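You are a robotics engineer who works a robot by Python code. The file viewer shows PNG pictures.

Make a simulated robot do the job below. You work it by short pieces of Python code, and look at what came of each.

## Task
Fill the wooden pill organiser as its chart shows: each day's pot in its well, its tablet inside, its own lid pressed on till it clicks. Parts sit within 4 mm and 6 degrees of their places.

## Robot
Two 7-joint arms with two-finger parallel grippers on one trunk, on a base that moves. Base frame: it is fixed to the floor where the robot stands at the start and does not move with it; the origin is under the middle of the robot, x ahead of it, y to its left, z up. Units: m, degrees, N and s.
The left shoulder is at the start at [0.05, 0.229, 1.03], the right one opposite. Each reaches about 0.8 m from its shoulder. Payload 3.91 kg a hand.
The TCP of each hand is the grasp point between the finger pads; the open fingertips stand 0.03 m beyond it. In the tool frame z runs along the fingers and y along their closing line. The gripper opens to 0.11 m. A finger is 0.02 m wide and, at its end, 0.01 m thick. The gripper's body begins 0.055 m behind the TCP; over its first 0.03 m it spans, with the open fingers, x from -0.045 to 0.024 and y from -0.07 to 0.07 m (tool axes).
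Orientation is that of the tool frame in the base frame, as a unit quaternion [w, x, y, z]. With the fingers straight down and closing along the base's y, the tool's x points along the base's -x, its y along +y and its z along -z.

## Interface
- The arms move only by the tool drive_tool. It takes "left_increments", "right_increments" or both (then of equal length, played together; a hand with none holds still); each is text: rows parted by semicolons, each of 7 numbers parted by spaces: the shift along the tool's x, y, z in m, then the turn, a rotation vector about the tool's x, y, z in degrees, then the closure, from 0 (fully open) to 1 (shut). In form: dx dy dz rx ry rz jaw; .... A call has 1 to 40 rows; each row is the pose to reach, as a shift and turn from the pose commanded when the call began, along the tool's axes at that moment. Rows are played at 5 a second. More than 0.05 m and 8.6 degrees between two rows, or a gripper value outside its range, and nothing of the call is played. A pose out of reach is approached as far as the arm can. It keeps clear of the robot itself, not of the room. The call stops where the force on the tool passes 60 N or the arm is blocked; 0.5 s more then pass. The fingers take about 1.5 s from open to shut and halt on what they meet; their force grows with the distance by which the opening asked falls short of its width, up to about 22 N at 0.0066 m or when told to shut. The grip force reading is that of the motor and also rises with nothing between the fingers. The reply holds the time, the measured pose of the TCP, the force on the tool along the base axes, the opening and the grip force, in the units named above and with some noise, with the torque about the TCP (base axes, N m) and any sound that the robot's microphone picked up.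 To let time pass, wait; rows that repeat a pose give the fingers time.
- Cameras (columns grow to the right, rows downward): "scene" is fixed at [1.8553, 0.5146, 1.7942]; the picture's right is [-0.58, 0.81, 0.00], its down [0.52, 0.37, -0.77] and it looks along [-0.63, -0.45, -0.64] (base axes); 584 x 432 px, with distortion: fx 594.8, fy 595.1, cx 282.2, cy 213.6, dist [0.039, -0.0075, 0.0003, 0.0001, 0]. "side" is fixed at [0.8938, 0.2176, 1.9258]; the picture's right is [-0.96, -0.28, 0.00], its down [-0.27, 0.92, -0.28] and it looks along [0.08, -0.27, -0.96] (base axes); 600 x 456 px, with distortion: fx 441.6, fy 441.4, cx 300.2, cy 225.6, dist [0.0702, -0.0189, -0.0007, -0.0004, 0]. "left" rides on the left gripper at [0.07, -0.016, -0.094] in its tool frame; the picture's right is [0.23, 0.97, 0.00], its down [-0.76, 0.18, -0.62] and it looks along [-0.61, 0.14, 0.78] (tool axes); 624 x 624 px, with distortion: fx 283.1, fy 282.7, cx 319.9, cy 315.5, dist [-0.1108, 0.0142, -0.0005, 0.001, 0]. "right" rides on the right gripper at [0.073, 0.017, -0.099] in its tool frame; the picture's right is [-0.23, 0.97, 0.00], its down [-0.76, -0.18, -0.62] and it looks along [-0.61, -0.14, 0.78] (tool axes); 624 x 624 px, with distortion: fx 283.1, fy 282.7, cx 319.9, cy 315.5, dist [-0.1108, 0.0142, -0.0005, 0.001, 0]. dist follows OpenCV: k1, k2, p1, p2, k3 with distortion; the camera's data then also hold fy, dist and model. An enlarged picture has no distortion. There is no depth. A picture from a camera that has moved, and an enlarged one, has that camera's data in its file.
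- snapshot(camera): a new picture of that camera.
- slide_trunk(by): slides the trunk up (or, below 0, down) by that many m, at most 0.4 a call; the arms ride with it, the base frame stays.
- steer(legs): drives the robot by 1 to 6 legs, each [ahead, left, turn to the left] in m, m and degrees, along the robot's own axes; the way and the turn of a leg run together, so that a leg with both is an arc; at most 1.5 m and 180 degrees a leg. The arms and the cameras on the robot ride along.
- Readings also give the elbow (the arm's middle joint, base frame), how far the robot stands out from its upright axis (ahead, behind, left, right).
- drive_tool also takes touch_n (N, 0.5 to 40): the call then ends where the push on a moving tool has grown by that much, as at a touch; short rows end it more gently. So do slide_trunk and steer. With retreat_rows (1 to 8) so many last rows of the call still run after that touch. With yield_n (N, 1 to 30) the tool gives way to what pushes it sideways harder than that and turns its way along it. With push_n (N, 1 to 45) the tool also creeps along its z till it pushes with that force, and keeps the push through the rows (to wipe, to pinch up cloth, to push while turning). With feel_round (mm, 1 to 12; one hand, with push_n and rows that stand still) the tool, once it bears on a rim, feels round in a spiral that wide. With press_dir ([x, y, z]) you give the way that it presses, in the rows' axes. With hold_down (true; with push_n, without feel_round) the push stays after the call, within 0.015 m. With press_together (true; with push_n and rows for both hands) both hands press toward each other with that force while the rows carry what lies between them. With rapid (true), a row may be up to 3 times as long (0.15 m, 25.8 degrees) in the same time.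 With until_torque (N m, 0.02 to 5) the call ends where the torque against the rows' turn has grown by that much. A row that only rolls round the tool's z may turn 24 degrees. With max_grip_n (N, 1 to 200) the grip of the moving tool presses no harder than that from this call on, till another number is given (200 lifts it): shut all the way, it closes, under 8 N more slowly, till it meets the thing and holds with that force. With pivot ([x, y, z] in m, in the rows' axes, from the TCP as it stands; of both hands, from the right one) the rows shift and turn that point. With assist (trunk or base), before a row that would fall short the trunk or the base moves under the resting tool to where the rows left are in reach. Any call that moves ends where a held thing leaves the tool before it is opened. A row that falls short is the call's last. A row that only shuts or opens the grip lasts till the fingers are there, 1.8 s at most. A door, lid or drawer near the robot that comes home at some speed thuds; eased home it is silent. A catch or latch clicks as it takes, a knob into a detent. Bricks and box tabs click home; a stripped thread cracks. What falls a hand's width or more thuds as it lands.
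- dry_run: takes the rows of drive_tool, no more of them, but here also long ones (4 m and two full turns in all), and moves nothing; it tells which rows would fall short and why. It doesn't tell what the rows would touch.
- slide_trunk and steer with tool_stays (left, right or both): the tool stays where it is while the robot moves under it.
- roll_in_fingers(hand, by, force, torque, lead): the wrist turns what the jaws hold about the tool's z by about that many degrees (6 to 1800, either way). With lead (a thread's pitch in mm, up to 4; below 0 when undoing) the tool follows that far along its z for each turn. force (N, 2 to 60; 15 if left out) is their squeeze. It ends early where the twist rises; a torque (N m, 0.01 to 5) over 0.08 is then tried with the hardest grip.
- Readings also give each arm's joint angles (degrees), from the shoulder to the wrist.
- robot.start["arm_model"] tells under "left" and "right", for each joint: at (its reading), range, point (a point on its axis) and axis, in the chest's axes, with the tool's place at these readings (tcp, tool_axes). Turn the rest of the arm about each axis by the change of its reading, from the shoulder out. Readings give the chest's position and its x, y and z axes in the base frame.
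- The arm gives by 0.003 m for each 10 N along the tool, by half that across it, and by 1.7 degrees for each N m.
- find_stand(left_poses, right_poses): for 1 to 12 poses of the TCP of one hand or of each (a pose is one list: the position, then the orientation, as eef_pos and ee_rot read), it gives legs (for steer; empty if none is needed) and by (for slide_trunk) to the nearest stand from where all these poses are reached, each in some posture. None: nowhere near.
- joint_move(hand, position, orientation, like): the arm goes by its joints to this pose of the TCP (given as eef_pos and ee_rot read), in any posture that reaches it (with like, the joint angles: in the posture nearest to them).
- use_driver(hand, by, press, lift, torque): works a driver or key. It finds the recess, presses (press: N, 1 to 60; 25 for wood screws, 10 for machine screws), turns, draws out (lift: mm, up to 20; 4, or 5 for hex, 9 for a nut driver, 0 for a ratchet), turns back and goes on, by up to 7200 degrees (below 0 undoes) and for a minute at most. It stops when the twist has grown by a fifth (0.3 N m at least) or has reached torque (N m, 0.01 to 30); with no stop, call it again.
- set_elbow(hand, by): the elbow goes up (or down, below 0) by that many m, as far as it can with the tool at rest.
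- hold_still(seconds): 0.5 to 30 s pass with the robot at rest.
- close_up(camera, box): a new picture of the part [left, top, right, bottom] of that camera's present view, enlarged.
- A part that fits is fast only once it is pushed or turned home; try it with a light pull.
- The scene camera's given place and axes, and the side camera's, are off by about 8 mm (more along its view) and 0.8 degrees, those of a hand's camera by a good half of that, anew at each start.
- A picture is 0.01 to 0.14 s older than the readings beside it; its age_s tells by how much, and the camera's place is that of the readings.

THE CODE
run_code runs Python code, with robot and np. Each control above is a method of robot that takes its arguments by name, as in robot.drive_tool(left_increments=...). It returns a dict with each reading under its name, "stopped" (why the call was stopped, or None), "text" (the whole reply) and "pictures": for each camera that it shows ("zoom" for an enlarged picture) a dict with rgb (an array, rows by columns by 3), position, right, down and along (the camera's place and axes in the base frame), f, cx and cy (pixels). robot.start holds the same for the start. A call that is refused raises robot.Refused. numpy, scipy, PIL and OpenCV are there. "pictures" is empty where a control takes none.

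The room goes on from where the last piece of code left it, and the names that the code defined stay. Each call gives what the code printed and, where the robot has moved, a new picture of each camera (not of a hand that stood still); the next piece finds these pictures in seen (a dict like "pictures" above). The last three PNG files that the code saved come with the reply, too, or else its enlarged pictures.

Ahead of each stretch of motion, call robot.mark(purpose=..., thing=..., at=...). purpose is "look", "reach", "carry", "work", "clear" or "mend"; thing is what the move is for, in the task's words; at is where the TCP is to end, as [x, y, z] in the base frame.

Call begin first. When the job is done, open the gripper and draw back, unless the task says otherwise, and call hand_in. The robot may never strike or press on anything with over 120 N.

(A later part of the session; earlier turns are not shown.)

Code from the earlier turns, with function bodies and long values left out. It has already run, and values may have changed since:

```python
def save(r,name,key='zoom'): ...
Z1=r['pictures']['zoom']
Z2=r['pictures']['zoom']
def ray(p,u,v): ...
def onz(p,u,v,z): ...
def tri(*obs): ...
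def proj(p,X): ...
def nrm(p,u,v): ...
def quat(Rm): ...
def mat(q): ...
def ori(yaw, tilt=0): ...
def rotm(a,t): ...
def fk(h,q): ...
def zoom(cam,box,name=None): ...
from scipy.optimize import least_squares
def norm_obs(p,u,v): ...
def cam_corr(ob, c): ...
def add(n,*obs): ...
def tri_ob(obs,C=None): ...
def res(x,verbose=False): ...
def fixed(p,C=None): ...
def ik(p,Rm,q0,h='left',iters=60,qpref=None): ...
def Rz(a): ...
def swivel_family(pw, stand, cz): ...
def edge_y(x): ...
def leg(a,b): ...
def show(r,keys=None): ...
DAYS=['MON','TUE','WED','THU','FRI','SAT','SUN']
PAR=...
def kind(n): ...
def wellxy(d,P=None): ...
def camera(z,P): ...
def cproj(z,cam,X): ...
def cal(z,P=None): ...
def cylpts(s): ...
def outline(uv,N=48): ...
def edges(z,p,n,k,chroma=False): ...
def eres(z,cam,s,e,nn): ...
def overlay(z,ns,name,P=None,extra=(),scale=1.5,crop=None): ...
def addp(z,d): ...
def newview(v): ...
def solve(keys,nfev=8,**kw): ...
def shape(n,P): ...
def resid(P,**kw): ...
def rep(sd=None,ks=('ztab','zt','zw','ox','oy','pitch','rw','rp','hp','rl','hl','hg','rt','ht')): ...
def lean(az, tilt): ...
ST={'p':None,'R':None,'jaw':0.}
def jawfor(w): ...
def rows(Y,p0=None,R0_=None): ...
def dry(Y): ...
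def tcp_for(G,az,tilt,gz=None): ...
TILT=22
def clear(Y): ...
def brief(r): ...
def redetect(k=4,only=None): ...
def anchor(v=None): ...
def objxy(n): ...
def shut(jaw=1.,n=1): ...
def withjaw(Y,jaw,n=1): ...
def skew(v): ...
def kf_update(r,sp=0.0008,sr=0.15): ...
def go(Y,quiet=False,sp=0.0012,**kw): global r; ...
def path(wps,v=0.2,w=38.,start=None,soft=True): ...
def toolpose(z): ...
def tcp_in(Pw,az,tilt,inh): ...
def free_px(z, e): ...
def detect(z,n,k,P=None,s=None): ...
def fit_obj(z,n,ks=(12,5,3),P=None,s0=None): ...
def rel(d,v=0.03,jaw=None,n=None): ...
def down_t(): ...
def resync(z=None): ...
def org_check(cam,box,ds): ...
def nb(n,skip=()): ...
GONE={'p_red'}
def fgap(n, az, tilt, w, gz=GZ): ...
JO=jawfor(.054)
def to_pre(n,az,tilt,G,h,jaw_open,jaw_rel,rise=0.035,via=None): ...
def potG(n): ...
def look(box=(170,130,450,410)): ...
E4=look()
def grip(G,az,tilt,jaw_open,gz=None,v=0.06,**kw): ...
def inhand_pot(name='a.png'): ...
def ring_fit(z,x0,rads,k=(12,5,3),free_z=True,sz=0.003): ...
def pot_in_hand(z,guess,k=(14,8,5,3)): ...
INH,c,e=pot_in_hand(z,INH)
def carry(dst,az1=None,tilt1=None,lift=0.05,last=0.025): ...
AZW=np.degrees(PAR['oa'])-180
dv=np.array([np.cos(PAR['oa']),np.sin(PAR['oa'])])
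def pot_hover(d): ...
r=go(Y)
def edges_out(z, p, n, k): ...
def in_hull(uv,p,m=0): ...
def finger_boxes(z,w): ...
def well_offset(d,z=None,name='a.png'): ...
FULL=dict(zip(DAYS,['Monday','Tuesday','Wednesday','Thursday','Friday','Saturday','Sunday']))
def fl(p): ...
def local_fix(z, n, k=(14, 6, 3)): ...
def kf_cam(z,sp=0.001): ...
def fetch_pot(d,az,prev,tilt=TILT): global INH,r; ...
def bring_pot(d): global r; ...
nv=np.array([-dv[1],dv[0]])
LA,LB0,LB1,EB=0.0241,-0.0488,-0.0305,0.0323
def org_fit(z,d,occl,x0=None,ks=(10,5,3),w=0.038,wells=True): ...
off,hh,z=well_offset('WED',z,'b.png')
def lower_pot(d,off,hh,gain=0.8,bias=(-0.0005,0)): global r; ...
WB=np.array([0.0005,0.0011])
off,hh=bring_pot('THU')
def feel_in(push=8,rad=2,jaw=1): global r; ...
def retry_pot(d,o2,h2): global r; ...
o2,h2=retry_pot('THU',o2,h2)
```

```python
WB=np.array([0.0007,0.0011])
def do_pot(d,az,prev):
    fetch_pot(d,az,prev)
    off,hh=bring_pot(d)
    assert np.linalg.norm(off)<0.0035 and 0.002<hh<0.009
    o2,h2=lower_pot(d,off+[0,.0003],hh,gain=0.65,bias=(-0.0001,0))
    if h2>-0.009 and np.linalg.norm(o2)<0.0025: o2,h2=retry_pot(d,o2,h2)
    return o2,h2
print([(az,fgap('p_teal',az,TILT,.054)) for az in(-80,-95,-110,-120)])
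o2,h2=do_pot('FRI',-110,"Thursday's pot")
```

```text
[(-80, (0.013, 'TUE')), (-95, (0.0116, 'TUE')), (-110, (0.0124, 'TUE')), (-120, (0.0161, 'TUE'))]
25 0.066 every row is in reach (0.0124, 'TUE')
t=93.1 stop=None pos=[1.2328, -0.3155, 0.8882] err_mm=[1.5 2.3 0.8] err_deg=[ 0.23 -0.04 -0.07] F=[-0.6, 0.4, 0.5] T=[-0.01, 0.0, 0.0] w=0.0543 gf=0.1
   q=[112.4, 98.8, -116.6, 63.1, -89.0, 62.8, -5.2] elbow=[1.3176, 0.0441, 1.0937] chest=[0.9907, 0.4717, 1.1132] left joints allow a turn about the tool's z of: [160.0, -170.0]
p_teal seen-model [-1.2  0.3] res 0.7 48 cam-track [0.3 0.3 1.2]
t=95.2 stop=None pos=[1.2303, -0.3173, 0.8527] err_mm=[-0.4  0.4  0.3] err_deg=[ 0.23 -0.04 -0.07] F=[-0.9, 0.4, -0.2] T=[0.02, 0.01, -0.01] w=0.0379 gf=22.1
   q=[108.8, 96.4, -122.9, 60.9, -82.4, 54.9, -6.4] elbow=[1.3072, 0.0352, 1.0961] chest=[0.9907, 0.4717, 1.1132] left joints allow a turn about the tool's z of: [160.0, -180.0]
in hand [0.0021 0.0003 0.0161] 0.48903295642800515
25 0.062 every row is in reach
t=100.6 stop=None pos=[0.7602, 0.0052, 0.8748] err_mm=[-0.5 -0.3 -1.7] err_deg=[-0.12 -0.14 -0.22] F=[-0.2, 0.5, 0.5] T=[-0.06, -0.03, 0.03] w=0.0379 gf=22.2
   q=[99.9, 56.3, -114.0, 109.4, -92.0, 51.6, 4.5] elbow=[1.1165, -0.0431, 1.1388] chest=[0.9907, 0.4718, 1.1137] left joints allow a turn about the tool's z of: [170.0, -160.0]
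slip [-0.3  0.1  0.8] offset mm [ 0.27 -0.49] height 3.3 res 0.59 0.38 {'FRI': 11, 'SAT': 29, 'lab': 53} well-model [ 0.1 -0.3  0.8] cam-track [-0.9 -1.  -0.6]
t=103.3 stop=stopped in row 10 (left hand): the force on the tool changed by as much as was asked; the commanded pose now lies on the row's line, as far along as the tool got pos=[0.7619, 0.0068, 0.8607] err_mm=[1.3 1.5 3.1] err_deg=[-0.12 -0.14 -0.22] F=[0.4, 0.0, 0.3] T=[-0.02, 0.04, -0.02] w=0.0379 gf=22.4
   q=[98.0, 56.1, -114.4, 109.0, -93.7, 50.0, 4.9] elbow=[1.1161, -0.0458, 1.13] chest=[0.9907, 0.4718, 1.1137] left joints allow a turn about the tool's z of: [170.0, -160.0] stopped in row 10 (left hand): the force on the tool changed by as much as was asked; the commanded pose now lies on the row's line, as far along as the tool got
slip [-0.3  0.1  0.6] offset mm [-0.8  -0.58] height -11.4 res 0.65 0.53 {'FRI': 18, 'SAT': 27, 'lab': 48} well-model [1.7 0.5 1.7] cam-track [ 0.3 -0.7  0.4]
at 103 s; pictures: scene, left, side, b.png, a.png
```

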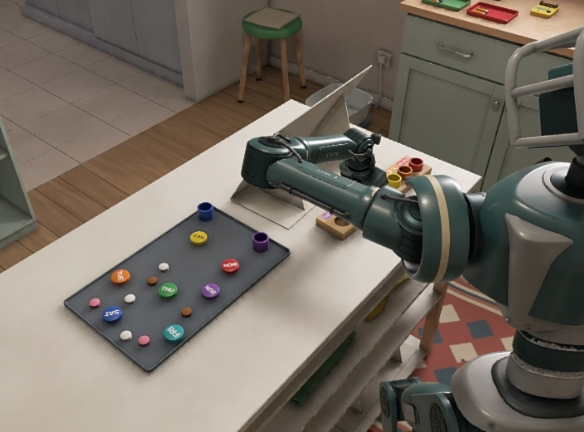

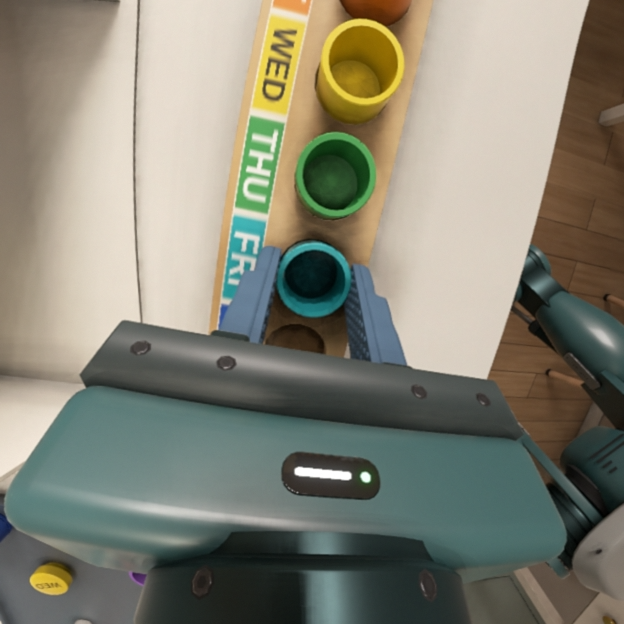

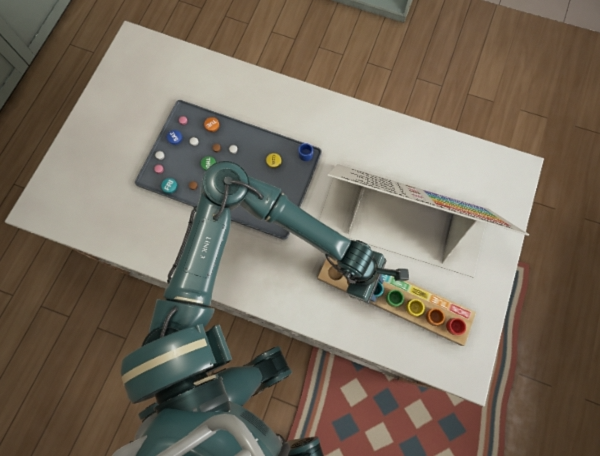

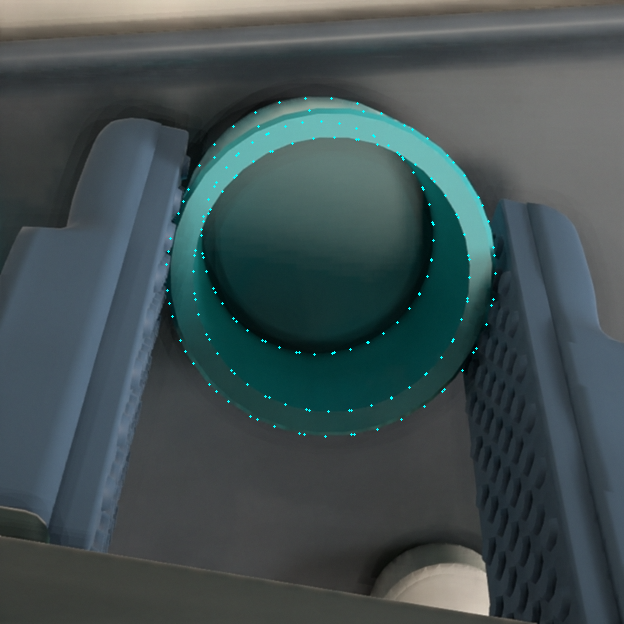

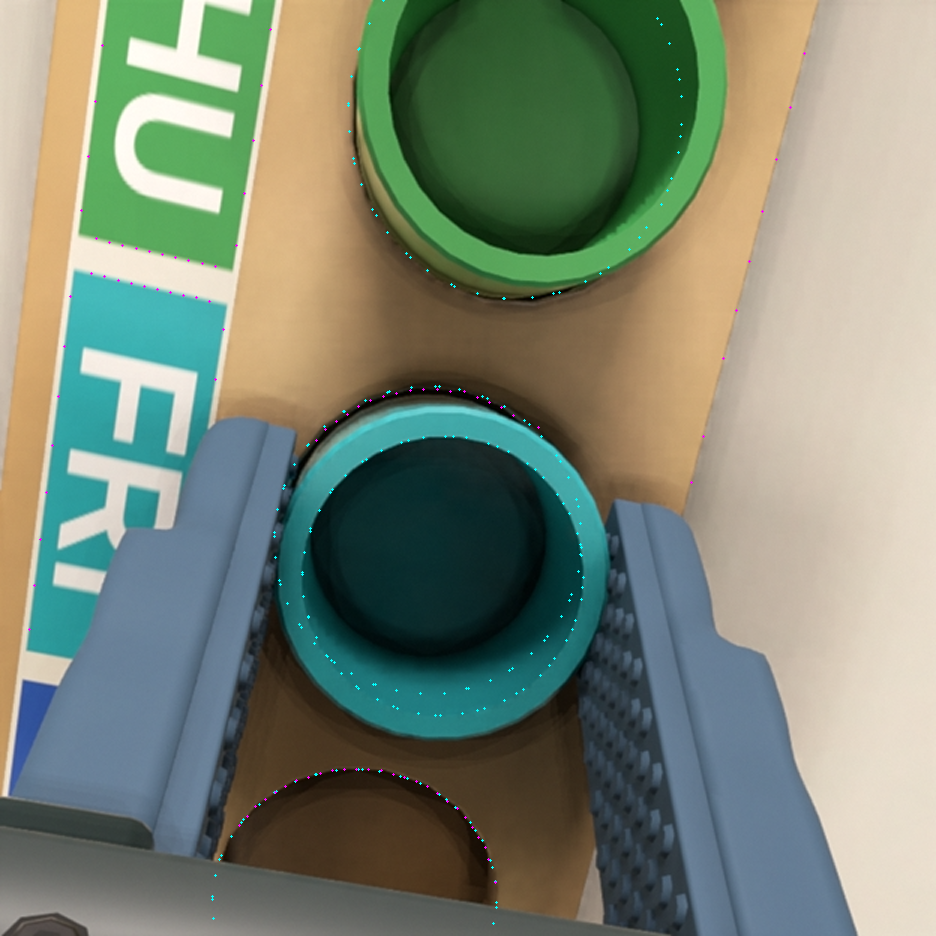

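```python
G=potG('p_blue')
for az in (-90,-100,-110,-120,-130,-140):
    print(az,[round(clear([np.r_[tcp_for(G+[0,0,h],az,TILT),az,TILT,0]]),3) for h in (0,.035,.06)])
for az in(-110,-125):
    pre=tcp_for(G+[0,0,.035],az,TILT);p=ST['p']
    Yb=path([(p+[0,0,.035],ST['az'],TILT,JO,.1),(np.array([0.85,-0.005,0.925]),ST['az']+3,TILT,JO),(np.array([1.0,-0.05,0.925]),-160,TILT,JO),(np.array([1.065,-0.18,0.92]),az-8,TILT,JO),(pre+[0.015,0.025,0.015],az,TILT,JO),(pre,az,TILT,JO,.07)],v=.24,start=(p,ST['az'],TILT,JO))
    print(az,len(Yb),clear(Yb),dry(Yb))
```

```text
-90 [np.float64(0.019), np.float64(0.022), np.float64(0.024)]
-100 [np.float64(0.036), np.float64(0.032), np.float64(0.034)]
-110 [np.float64(0.039), np.float64(0.048), np.float64(0.047)]
-120 [np.float64(0.039), np.float64(0.049), np.float64(0.058)]
-130 [np.float64(0.044), np.float64(0.05), np.float64(0.057)]
-140 [np.float64(0.053), np.float64(0.055), np.float64(0.061)]
-110 22 0.048133922061845434 every row is in reach
-125 20 0.04901387753781064 every row is in reach
at 103 s; pictures: scene, side
```

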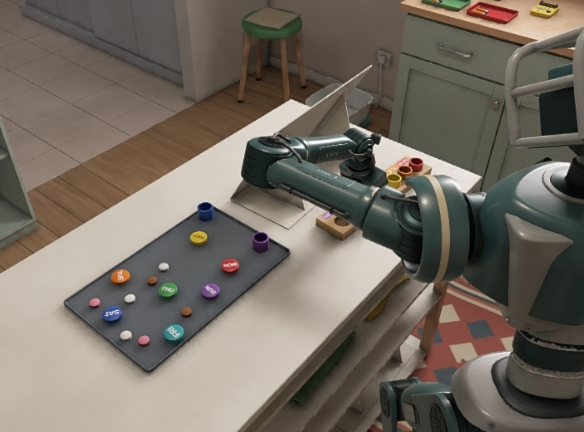

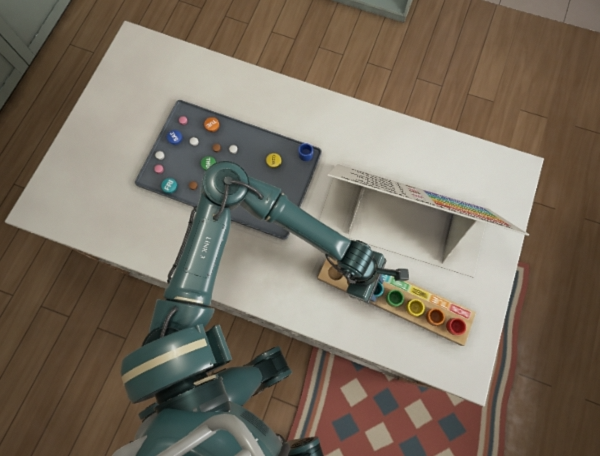

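```python
_to_pre,_carry=to_pre,carry
def to_pre(n,az,tilt,G,h,jaw_open,jaw_rel,rise=0.035,via=None):
    if n!='p_blue': return _to_pre(n,az,tilt,G,h,jaw_open,jaw_rel,rise,via)
    pre=tcp_for(G+[0,0,h],az,tilt);p=ST['p'];a0=ST['az']
    Yb=path([(p+[0,0,.035],a0,TILT,JO,.1),(np.array([0.85,-0.005,0.925]),a0+3,TILT,JO),(np.array([1.0,-0.05,0.925]),-160,TILT,JO),(np.array([1.065,-0.18,0.92]),az-8,TILT,JO),(pre+[0.015,0.025,0.015],az,TILT,JO),(pre,az,TILT,JO,.07)],v=.22,start=(p,a0,TILT,JO))
    return np.vstack([np.r_[p,a0,TILT,JO],Yb])
def carry(dst,**kw):
    p=ST['p'];a0=ST['az']
    if not (p[0]<1.06 and p[1]<-0.25): return _carry(dst,**kw)
    return path([(p+[0.004,0.004,.045],a0,TILT,1,.12),(np.array([1.065,-0.18,0.925]),a0-8,TILT,1),(np.array([1.0,-0.05,0.925]),-160,TILT,1),(dst+[0.10,-0.012,0.042],AZW+4,TILT,1),(dst+[0.022,-0.003,0.025],AZW,TILT,1),(dst,AZW,TILT,1,.06)],v=.22)
def pot_hover(d): return tcp_in(np.r_[wellxy(d)+WB,PAR['zw']+PAR['hp']+0.0075],AZW,TILT,INH)
o2,h2=do_pot('SAT',-120,"Friday's pot")
```

```text
21 0.049 every row is in reach (0.0473, 'WED')
t=108.2 stop=None pos=[1.0278, -0.3015, 0.8863] err_mm=[ 1.7 -0.  -1.1] err_deg=[-0.07  0.08  0.28] F=[-0.1, 0.0, 0.7] T=[0.01, -0.02, -0.02] w=0.0535 gf=0.0
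   q=[100.6, 81.8, -112.6, 74.9, -90.9, 57.2, 14.7] elbow=[1.2463, -0.0078, 1.1185] chest=[0.9898, 0.4731, 1.1158] left joints allow a turn about the tool's z of: [180.0, -150.0]
p_blue seen-model [-1.1  1.1] res 0.28 44 cam-track [-0.2  0.2 -0.1]
t=109.9 stop=None pos=[1.027, -0.3012, 0.8506] err_mm=[ 1.4 -0.3 -1.8] err_deg=[-0.07  0.08  0.28] F=[-0.8, 0.2, 0.2] T=[0.03, -0.03, 0.04] w=0.0383 gf=21.3
   q=[95.6, 80.3, -113.9, 73.4, -89.5, 51.2, 15.0] elbow=[1.2408, -0.0128, 1.1164] chest=[0.9898, 0.4732, 1.1158] left joints allow a turn about the tool's z of: [180.0, -150.0]
in hand [0.0023 0.0003 0.0162] 0.4963018446883325
22 0.042 every row is in reach
t=114.5 stop=None pos=[0.8106, -0.0034, 0.8773] err_mm=[-2.  -1.5 -0.8] err_deg=[-0.04  0.08  0.12] F=[-0.3, 0.6, -0.6] T=[-0.01, -0.01, -0.01] w=0.0381 gf=22.3
   q=[102.1, 66.3, -116.2, 115.9, -92.7, 52.2, 0.9] elbow=[1.1686, -0.0402, 1.1377] chest=[0.9901, 0.4705, 1.1145] left joints allow a turn about the tool's z of: [170.0, -170.0]
slip [-0.2  0.   0.4] offset mm [2.01 0.26] height 6.2 res 0.47 0.29 {'SUN': 31, 'lab': 52} well-model [0.5 0.1 0.4] cam-track [-1.8 -1.  -0.3]
t=117.1 stop=stopped in row 10 (left hand): the force on the tool changed by as much as was asked; the commanded pose now lies on the row's line, as far along as the tool got pos=[0.8138, -0.0008, 0.8599] err_mm=[0.8 1.3 3.2] err_deg=[-0.04  0.08  0.12] F=[-0.4, 0.2, -0.2] T=[-0.01, -0.01, -0.01] w=0.0381 gf=21.9
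   q=[99.8, 66.2, -116.8, 115.5, -94.8, 50.1, 1.3] elbow=[1.1667, -0.038, 1.1309] chest=[0.9901, 0.4706, 1.1145] left joints allow a turn about the tool's z of: [170.0, -170.0] stopped in row 10 (left hand): the force on the tool changed by as much as was asked; the commanded pose now lies on the row's line, as far along as the tool got
slip [-0.3  0.1  0.5] offset mm [-0.73 -0.39] height -11.2 res 0.54 0.58 {'SAT': 18, 'SUN': 27, 'lab': 48} well-model [-0.3 -0.6  1.3] cam-track [-0.8 -1.3  0.7]
at 117 s; pictures: scene, left, side, b.png, a.png
```

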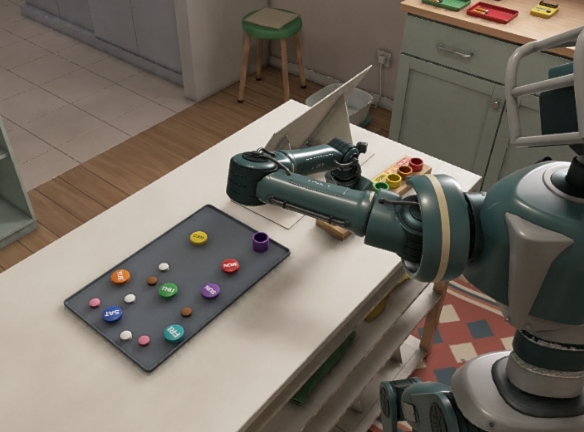

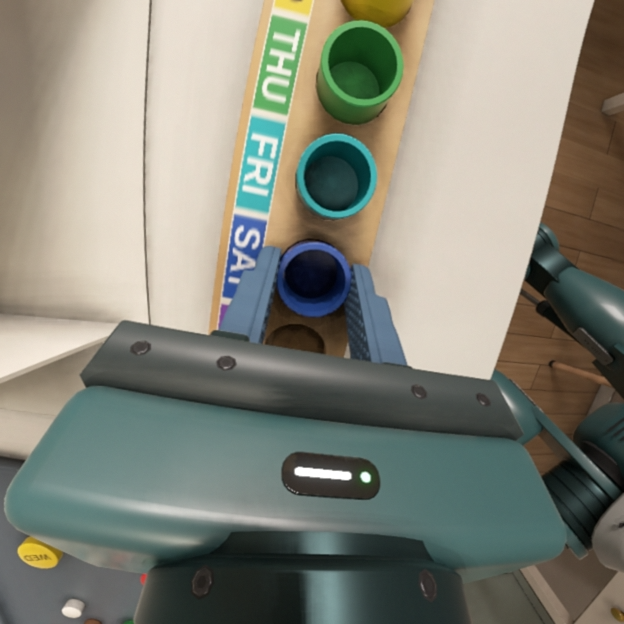

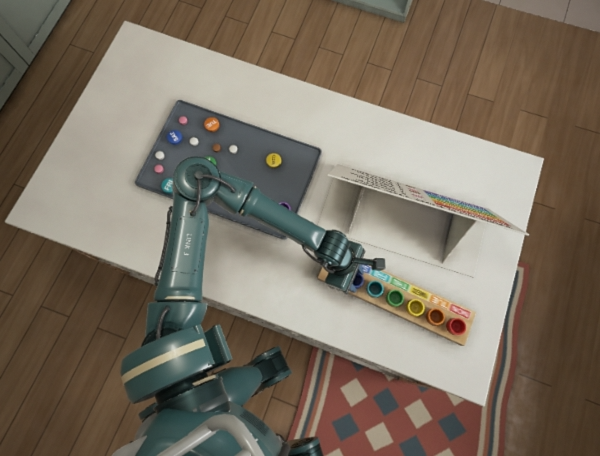

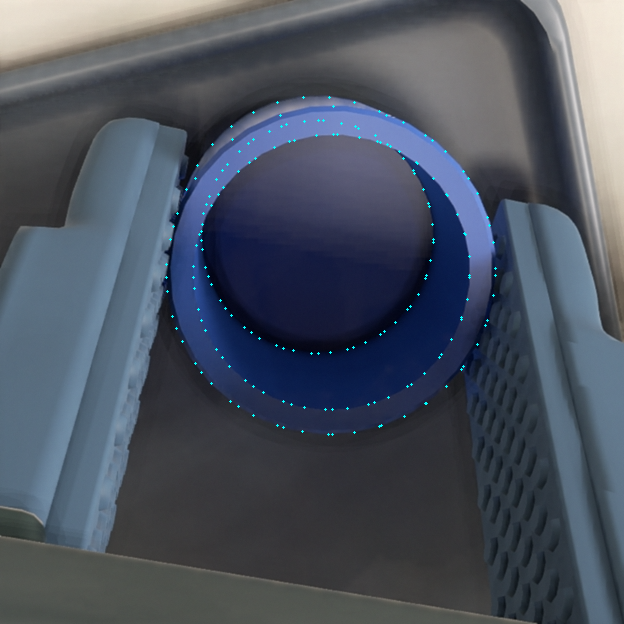

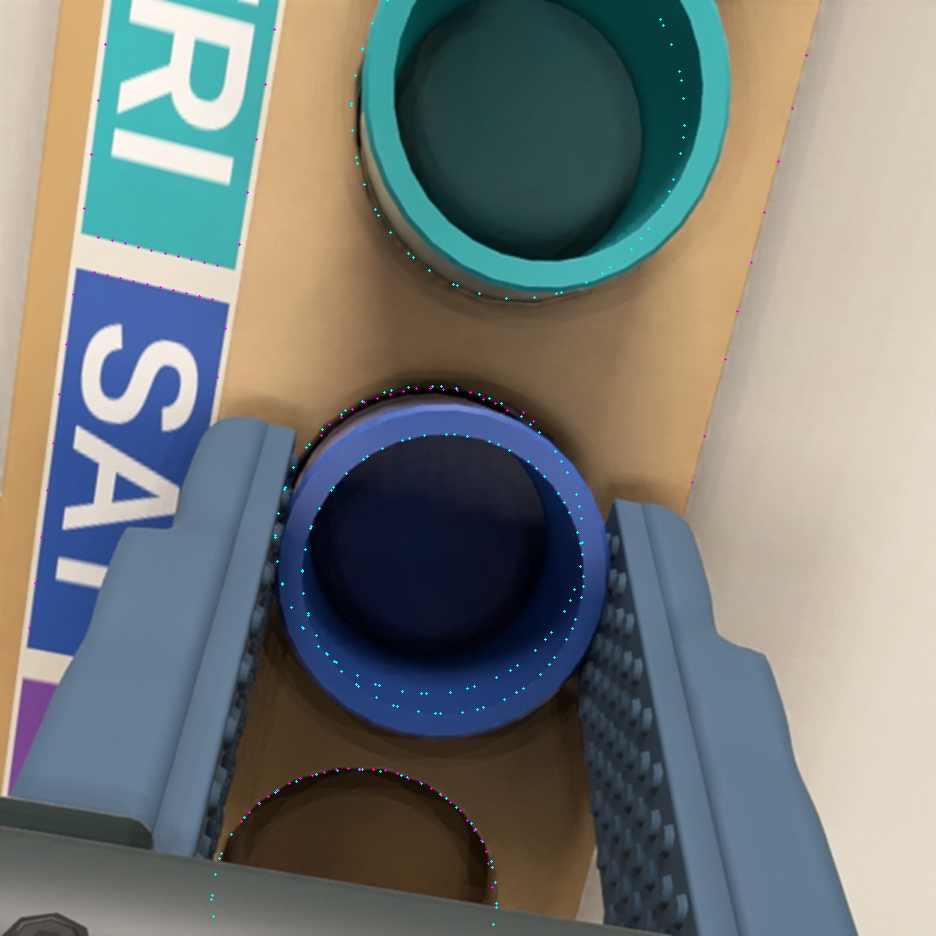

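```python
WB=np.array([0.0006,0.0003])
def to_pre(n,az,tilt,G,h,jaw_open,jaw_rel,rise=0.035,via=None):
    if n!='p_purple': return _to_pre(n,az,tilt,G,h,jaw_open,jaw_rel,rise,via)
    pre=tcp_for(G+[0,0,h],az,tilt);p=ST['p'];a0=ST['az']
    Yb=path([(p+[0,0,.035],a0,TILT,JO,.1),(np.array([0.94,-0.03,0.915]),a0+15,TILT,JO),(pre+[-0.012,0.025,0.015],az-3,TILT,JO),(pre,az,TILT,JO,.07)],v=.2,start=(p,a0,TILT,JO))
    return np.vstack([np.r_[p,a0,TILT,JO],Yb])
def carry(dst,**kw):
    p=ST['p'];a0=ST['az']
    return path([(p+[0,0.003,.045],a0,TILT,1,.12),(np.array([0.97,-0.045,0.915]),-175,TILT,1),(dst+[0.022,-0.003,0.022],AZW,TILT,1),(dst,AZW,TILT,1,.06)],v=.2)
for az in(-130,-145,-160): print(az,clear(to_pre('p_purple',az,TILT,potG('p_purple'),.035,JO,JO)))
o2,h2=do_pot('SUN',-150,"Saturday's pot")
to_pre,carry=_to_pre,_carry
```

```text
-130 0.05024845447346259
-145 0.048749816493251205
-160 0.04842322524740007
14 0.049 every row is in reach (0.0513, 'MON')
t=120.6 stop=None pos=[1.0374, -0.1229, 0.8863] err_mm=[-0.5  0.4 -1.1] err_deg=[0.29 0.05 0.06] F=[-0.4, 0.3, -0.4] T=[-0.02, 0.03, 0.0] w=0.0538 gf=0.1
   q=[109.6, 108.1, -115.4, 116.0, -97.9, 64.7, -0.6] elbow=[1.3455, 0.0807, 1.0837] chest=[0.9891, 0.4725, 1.1169] left joints allow a turn about the tool's z of: [170.0, -170.0]
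p_purple seen-model [-0.3 -0.9] res 0.16 47 cam-track [-0.2  0.4 -0.6]
t=122.5 stop=None pos=[1.036, -0.1232, 0.8521] err_mm=[-1.8  0.5 -0.3] err_deg=[-0.26 -0.24 -0.08] F=[0.6, -0.3, 0.6] T=[-0.01, 0.03, -0.01] w=0.0373 gf=21.7
   q=[106.5, 106.4, -119.9, 114.5, -100.6, 57.4, 0.3] elbow=[1.3405, 0.0764, 1.0864] chest=[0.9891, 0.4725, 1.1169] left joints allow a turn about the tool's z of: [170.0, -170.0]
in hand [0.003  0.0009 0.0181] 1.4764791476262928
15 0.046 every row is in reach
t=125.7 stop=None pos=[0.8659, -0.0126, 0.8794] err_mm=[ 0.6 -1.6 -0.1] err_deg=[ 0.27 -0.05 -0.06] F=[-1.2, 0.6, 0.3] T=[0.0, 0.01, 0.02] w=0.0373 gf=21.7
   q=[100.8, 78.0, -114.4, 120.5, -92.2, 55.2, -6.9] elbow=[1.2308, -0.0158, 1.1246] chest=[0.9891, 0.4724, 1.1171] left joints allow a turn about the tool's z of: [160.0, -170.0]
slip [-0.2 -0.   0.3] offset mm [-0.49  1.7 ] height 6.9 res 1.17 0.8 {'SUN': 15, 'lab': 49} well-model [ 0.6 -0.6  0.7] cam-track [ 0.3 -2.5  0.4]
t=128.1 stop=stopped in row 10 (left hand): the force on the tool changed by as much as was asked; the commanded pose now lies on the row's line, as far along as the tool got pos=[0.8636, -0.0112, 0.862] err_mm=[-1.4 -0.9  4.2] err_deg=[-0.08  0.45 -0.22] F=[-3.1, 0.3, -0.7] T=[0.04, 0.15, 0.03] w=0.0373 gf=22.1
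   q=[98.2, 77.4, -115.2, 120.5, -95.4, 51.8, -5.5] elbow=[1.2247, -0.0165, 1.1196] chest=[0.9888, 0.4725, 1.1171] left joints allow a turn about the tool's z of: [160.0, -170.0] stopped in row 10 (left hand): the force on the tool changed by as much as was asked; the commanded pose now lies on the row's line, as far along as the tool got
slip [-0.8 -0.1  1.8] offset mm [ 1.59 -1.34] height -13.1 res 1.01 0.71 {'lab': 49} well-model [ 0.3 -0.7  1.7] cam-track [0.  0.3 0.2]
at 128 s; pictures: scene, left, side, b.png, a.png
```

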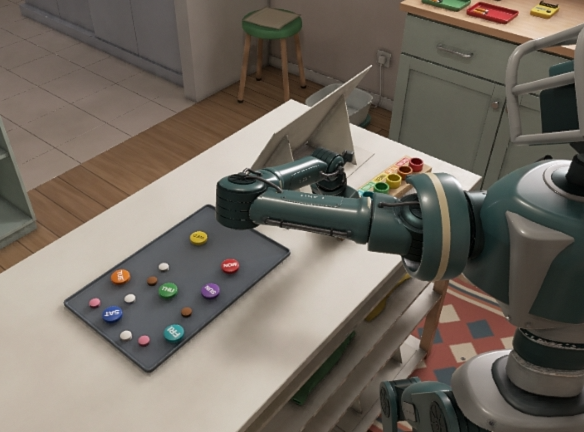

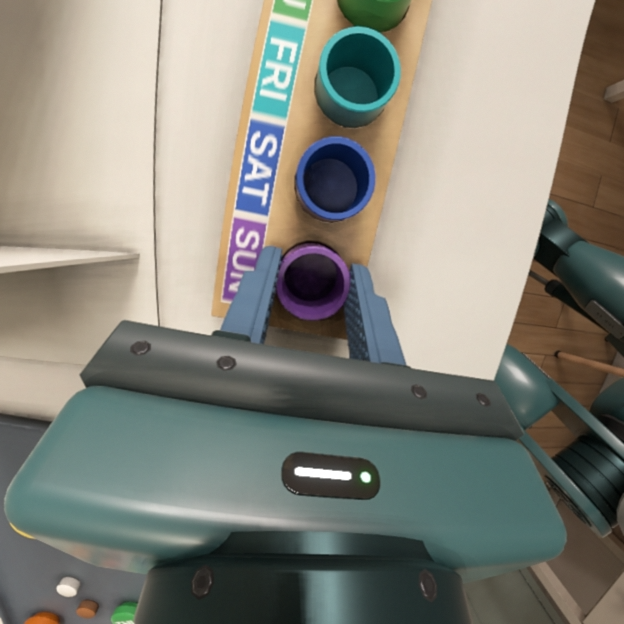

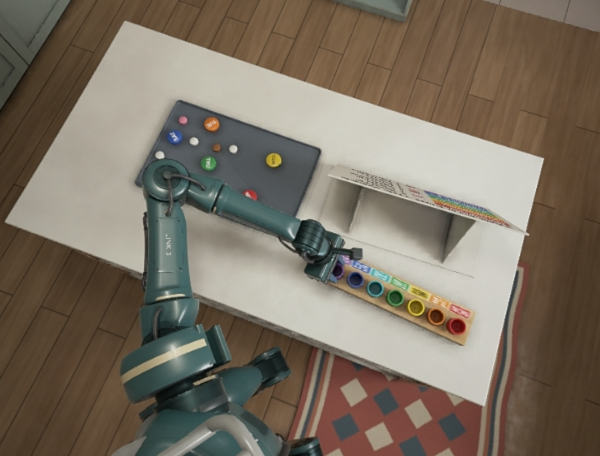

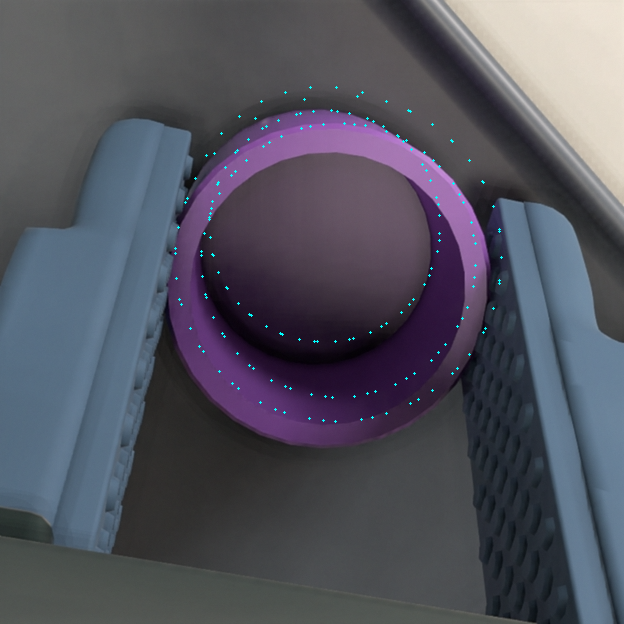

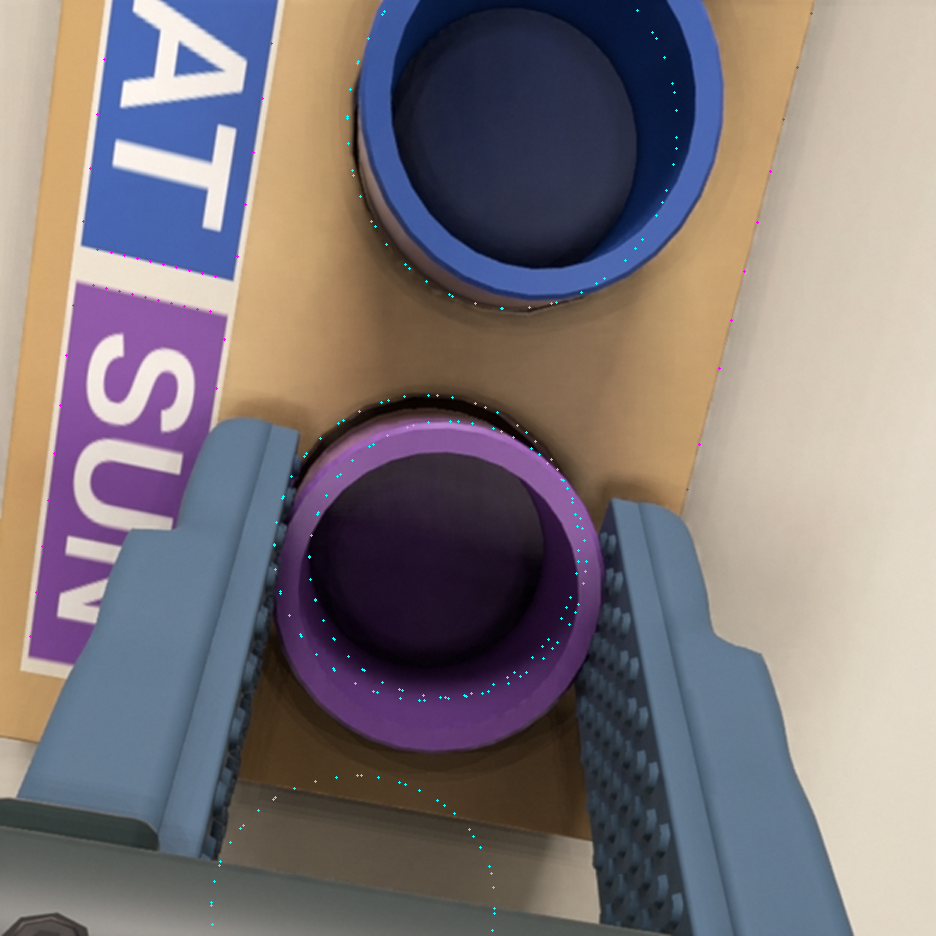

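```python
z=look((220,160,420,360));tp,Rt=toolpose(z)
c0_=onz(cal(z),440/1.5,586/1.5,0.8455);INH,c,e=pot_in_hand(z,Rt.T@(c0_-tp),k=(5,4,3));print(INH,c,e)
o2,h2,_=well_offset('SUN',z)
Zo=zoom('side',[305,225,485,360],'b.png')
def org_global(z,ds=range(7)):
    # shift and turn of the organiser from its label edges, seen by a fixed camera
    cam=camera(z,PAR);AB=[];TG=[]
    for j in ds:
        a0=PAR['pitch']*j
        for sg in(-1,1):
            for b in np.linspace(LB0+.003,LB1-.003,5): AB.append((a0+sg*LA,b));TG.append((0,1))
        for a in np.linspace(-LA+.003,LA-.003,6):
            for b in (LB0,LB1): AB.append((a0+a,b));TG.append((1,0))
    AB=np.array(AB);TG=np.array(TG,float)
    def W3(y,ab):
        an=PAR['oa']+y[2];B=np.array([[np.cos(an),np.sin(an)],[-np.sin(an),np.cos(an)]]);return np.c_[wellxy('THU')+y[:2]+(ab-[3*PAR['pitch'],0])@B,np.full(len(ab),PAR['zw'])]
    y=np.zeros(3)
    for k in (3,2):
        p=cproj(z,cam,W3(y,AB));t=cproj(z,cam,W3(y,AB+TG*1e-4))-p;t/=np.linalg.norm(t,axis=1)[:,None];nn=np.c_[t[:,1],-t[:,0]]
        L=[(q,edges(z,p[q:q+1],nn[q:q+1],k,chroma=True)[0]) for q in range(len(p))];L=[(q,e[0]) for q,e in L if len(e)];idx=[q for q,_ in L];le=np.array([e for _,e in L])
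        y=least_squares(lambda y:((cproj(z,cam,W3(y,AB[idx]))-le)*nn[idx]).sum(1),y+1e-6,loss='cauchy',f_scale=.5,x_scale=1e-3).x
    return np.round(y[:2]*1000,2),round(float(np.degrees(y[2])),2)
print('start',org_global(Z2,range(6)),'now',org_global(Zo,range(6)))
```

```text
[-0.      0.0003  0.0165] [ 0.8574 -0.0093  0.8472] 0.6035252889043985
slip [ 0. -0. -0.] offset mm [-1.55 -0.36] height -10.9 res 0.6 0.72 {'SUN': 19, 'lab': 50} well-model [ 0.5 -0.7  1.7] cam-track [0.  0.3 0.2]
start (array([ 0.03, -0.62]), 0.03) now (array([ 0.04, -0.01]), -0.1)
at 128 s; pictures: a.png, b.png
```

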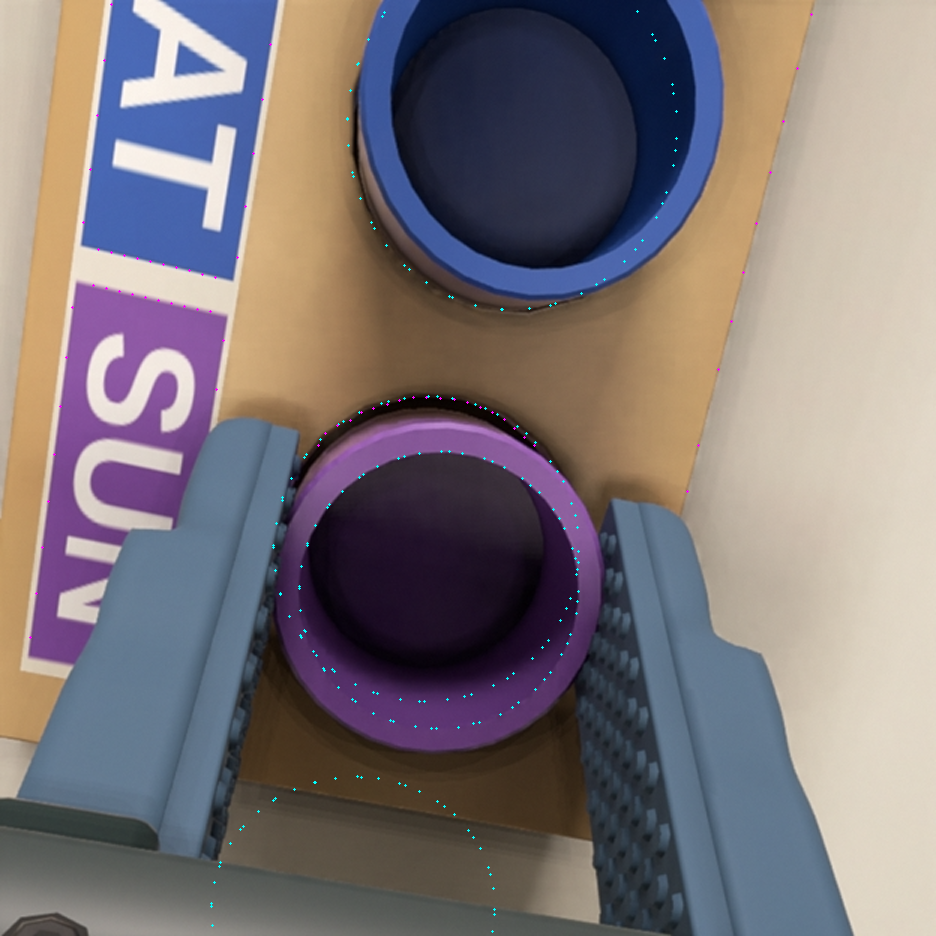

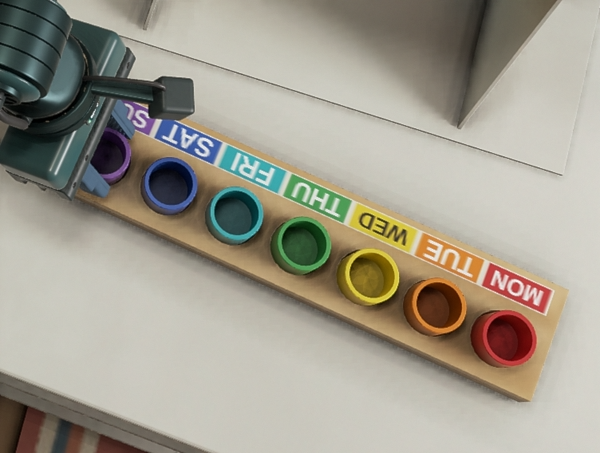

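```python
rimp=[onz(cal(E4),u/1.5,v/1.5,PAR['zt']+.002) for u,v in[(72,100),(82,600)]];print(rimp)
print([onz(cal(Z1),u,v,0.812) for u,v in [(162,40),(543,168),(449,410),(47,264)]])
def rim_room(n,az,tilt,w,zc=0.0025):
    # room between finger parts lower than the rim and the rim's foot on the +x side
    a,b=rimp[0][:2],rimp[1][:2];t=(b-a)/np.linalg.norm(b-a);nx=np.array([t[1],-t[0]]);nx*=np.sign(nx[0])
    Rt=lean(az,tilt);tp=tab_tcp(objxy(n),az,tilt)
    Pf=np.array([(x,s*y,zz) for x in np.linspace(-.01,.01,11) for y in(w/2,w/2+.011) for s in(-1,1) for zz in np.linspace(.015,.03,8)])@Rt.T+tp
    Pf=Pf[Pf[:,2]<0.815];return round(float(((a-Pf[:,:2])@nx).min()),4)
def low_tcp(xy,zc,az,tilt,out):
    # lowest finger corner at height zc; the part's axis lies 'out' beyond that corner
    Rt=lean(az,tilt);L=np.array([np.cos(np.radians(az)),np.sin(np.radians(az)),0])
    return np.r_[xy,zc]-L*out-Rt@[-0.01,0,0.03]
def tab_tcp(xy,az,tilt): return low_tcp(xy,PAR['zt']+0.0027,az,tilt,0.003 if tilt>15 else 0.005)
TW=0.034;JT=jawfor(TW)
TAB={'MON':'white2','TUE':'pink2','WED':'white1','THU':'brown1','FRI':'pink1','SAT':'white3','SUN':'brown2'}
g0=set(GONE)
for d,n in TAB.items():
    print(d,n,objxy(n),[(az,fgap(n,az,TILT,TW)[0],rim_room(n,az,TILT,TW)) for az in(-70,-90,-110,-130,-150,-170,-185)]);GONE.add(n)
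GONE=g0
```

```text
[array([ 1.4214, -0.251 ,  0.8066]), array([ 1.4295, -0.1461,  0.8066])]
[array([ 1.4154, -0.362 ,  0.812 ]), array([ 0.9838, -0.3348,  0.812 ]), array([ 1.0007, -0.0589,  0.812 ]), array([ 1.4333, -0.0879,  0.812 ])]
MON white2 [ 1.2182 -0.2638] [(-70, 0.0074, 0.1697), (-90, 0.0069, 0.1725), (-110, 0.0064, 0.1732), (-130, 0.0139, 0.1757), (-150, 0.0217, 0.1813), (-170, 0.0272, 0.1894), (-185, 0.0221, 0.1959)]
TUE pink2 [ 1.3915 -0.1486] [(-70, 0.02, 0.0058), (-90, 0.0126, 0.0086), (-110, 0.0073, 0.0093), (-130, -0.0008, 0.0118), (-150, 0.001, 0.0174), (-170, 0.0015, 0.0255), (-185, -0.0006, 0.032)]
WED white1 [ 1.3299 -0.2542] [(-70, 0.0043, 0.059), (-90, 0.0057, 0.0618), (-110, 0.0035, 0.0625), (-130, 0.0084, 0.065), (-150, 0.0172, 0.0707), (-170, 0.0189, 0.0787), (-185, 0.0183, 0.0853)]
THU brown1 [ 1.2639 -0.2542] [(-70, 0.0163, 0.1248), (-90, 0.0229, 0.1276), (-110, 0.0189, 0.1283), (-130, 0.0109, 0.1308), (-150, 0.0036, 0.1364), (-170, 0.0033, 0.1445), (-185, 0.0048, 0.151)]
FRI pink1 [ 1.3812 -0.3065] [(-70, 0.0217, 0.0038), (-90, 0.0283, 0.0066), (-110, 0.0231, 0.0073), (-130, 0.0146, 0.0098), (-150, 0.0082, 0.0154), (-170, 0.0086, 0.0235), (-185, 0.0098, 0.03)]
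SAT white3 [ 1.4039 -0.1874] [(-70, 0.0189, -0.0096), (-90, 0.0277, -0.0068), (-110, 0.0333, -0.0061), (-130, 0.0265, -0.0036), (-150, 0.0179, 0.002), (-170, 0.0137, 0.0101), (-185, 0.0152, 0.0166)]
SUN brown2 [ 1.2866 -0.1304] [(-70, 0.0144, 0.1118), (-90, 0.012, 0.1146), (-110, 0.0142, 0.1153), (-130, 0.0214, 0.1178), (-150, 0.0253, 0.1234), (-170, 0.0227, 0.1315), (-185, 0.0248, 0.138)]
at 128 s; pictures: none, as the robot has not moved
```

```python
def to_point(pre,az,tilt,jaw_open,jaw_rel,rise):
    p=ST['p'];a0,t0=ST['az'],ST['tilt'];zc=0.915
    st=(p,a0,t0,jaw_rel);wps=[(p+[0,0,rise],a0,t0,jaw_rel,.1)]
    vx=np.array([0.98,-0.04,zc])
    fr=np.linalg.norm(vx[:2]-p[:2]);fr=fr/(fr+np.linalg.norm(pre[:2]-vx[:2]))
    if p[0]<0.80: wps.append((np.array([p[0]+0.08,p[1]-0.008,zc]),a0+(az-a0)*0.08,t0,jaw_rel))
    wps.append((vx,a0+(az-a0)*min(fr,.5),t0+(tilt-t0)*fr,jaw_open))
    d=pre[:2]-vx[:2];d=d/np.linalg.norm(d)
    wps+=[(pre+np.r_[-d*0.025,0.018],az+(a0-az)*.04,tilt,jaw_open),(pre,az,tilt,jaw_open,.07)]
    return path(wps,v=0.24,start=st)
def release(prev,jaw,rise):
    global r
    robot.mark(purpose='clear',thing=prev,at=fl(ST['p']+[0,0,rise]))
    r=go(shut(jaw),quiet=True,sp=0)
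def fetch_tab(d,az,tilt,rise,jaw_rel):
    global r,INH
    n=TAB[d];T=tab_tcp(objxy(n),az,tilt);pre=T+[0,0,0.028]
    Y=to_point(pre,az,tilt,JT,jaw_rel,rise);t=dry(np.vstack([Y,np.r_[T,az,tilt,JT]]));print(len(Y),round(clear(Y),3),t,fgap(n,az,tilt,TW),rim_room(n,az,tilt,TW));assert t=='every row is in reach'
    robot.mark(purpose='reach',thing=FULL[d]+"'s tablet ("+n[:-1]+")",at=fl(T))
    r=go(Y);assert not r['stopped']
    z=look((220,160,420,360));kf_cam(z);w,e,n_=local_fix(z,n);overlay(z,[n],'c.png',scale=1);assert np.linalg.norm(w-objxy(n))<0.004 and e<1
    T=tab_tcp((w+objxy(n))/2,az,tilt)
    Y=withjaw(path([(T,az,tilt,JT)],v=0.05),1.)
    r=go(Y,sp=0.0009,max_grip_n=9);assert 0.018<r['left_grip_width']<0.024
    z=look((255,215,365,325));kf_cam(z);tp,Rt=toolpose(z)
    zt=PAR['zt']+0.0004+(tp[2]-ST['p'][2])*0.7;g=(tp+Rt@lean(az,tilt).T@(np.r_[objxy(n),zt]-T))
    c,e=ring_fit(z,[g[0],g[1],zt+PAR['ht']],[(PAR['rt'],-0.0007)],k=(24,10,5,3),free_z=False)
    INH=Rt.T@(c-tp);print('in hand',INH,e,'moved',np.round((c[:2]-objxy(n))*1000,1))
    overlay(z,[],'b.png',extra=[(c[0],c[1],PAR['rt'],c[2]-PAR['ht'],c[2])],scale=1);GONE.add(n)
release("Sunday's pot",JO,0.035)
fetch_tab('MON',-135,TILT,0.035,JO)
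```

```text
19 0.066 every row is in reach (0.0163, 'brown1') 0.1768
t=133.1 stop=None pos=[1.2235, -0.2589, 0.8671] err_mm=[1.8 1.3 0.2] err_deg=[ 0.1  -0.39 -0.3 ] F=[-1.0, 1.0, 0.2] T=[-0.01, 0.0, 0.01] w=0.0334 gf=0.1
   q=[107.9, 107.5, -114.1, 74.2, -82.6, 62.6, -30.5] elbow=[1.3454, 0.0802, 1.089] chest=[0.9914, 0.4733, 1.1193] left joints allow a turn about the tool's z of: [140.0, -200.0]
white2 seen-model [-1.7 -0.2] res 0.7 48 cam-track [0.4 0.3 0.7]
t=135.5 stop=None pos=[1.2215, -0.2597, 0.8383] err_mm=[ 0.7  0.7 -0.6] err_deg=[ 0.02 -0.42 -0.17] F=[-0.1, 0.1, -0.5] T=[-0.01, 0.01, 0.02] w=0.0214 gf=7.3
   q=[108.3, 106.2, -120.1, 72.5, -79.8, 57.4, -31.8] elbow=[1.3433, 0.0708, 1.0836] chest=[0.9903, 0.4732, 1.1165] left joints allow a turn about the tool's z of: [140.0, -200.0]
in hand [-0.0038  0.0005  0.0259] 1.4292243319326587 moved [-0.3 -0.5]
at 136 s; pictures: scene, left, side, c.png, b.png
```

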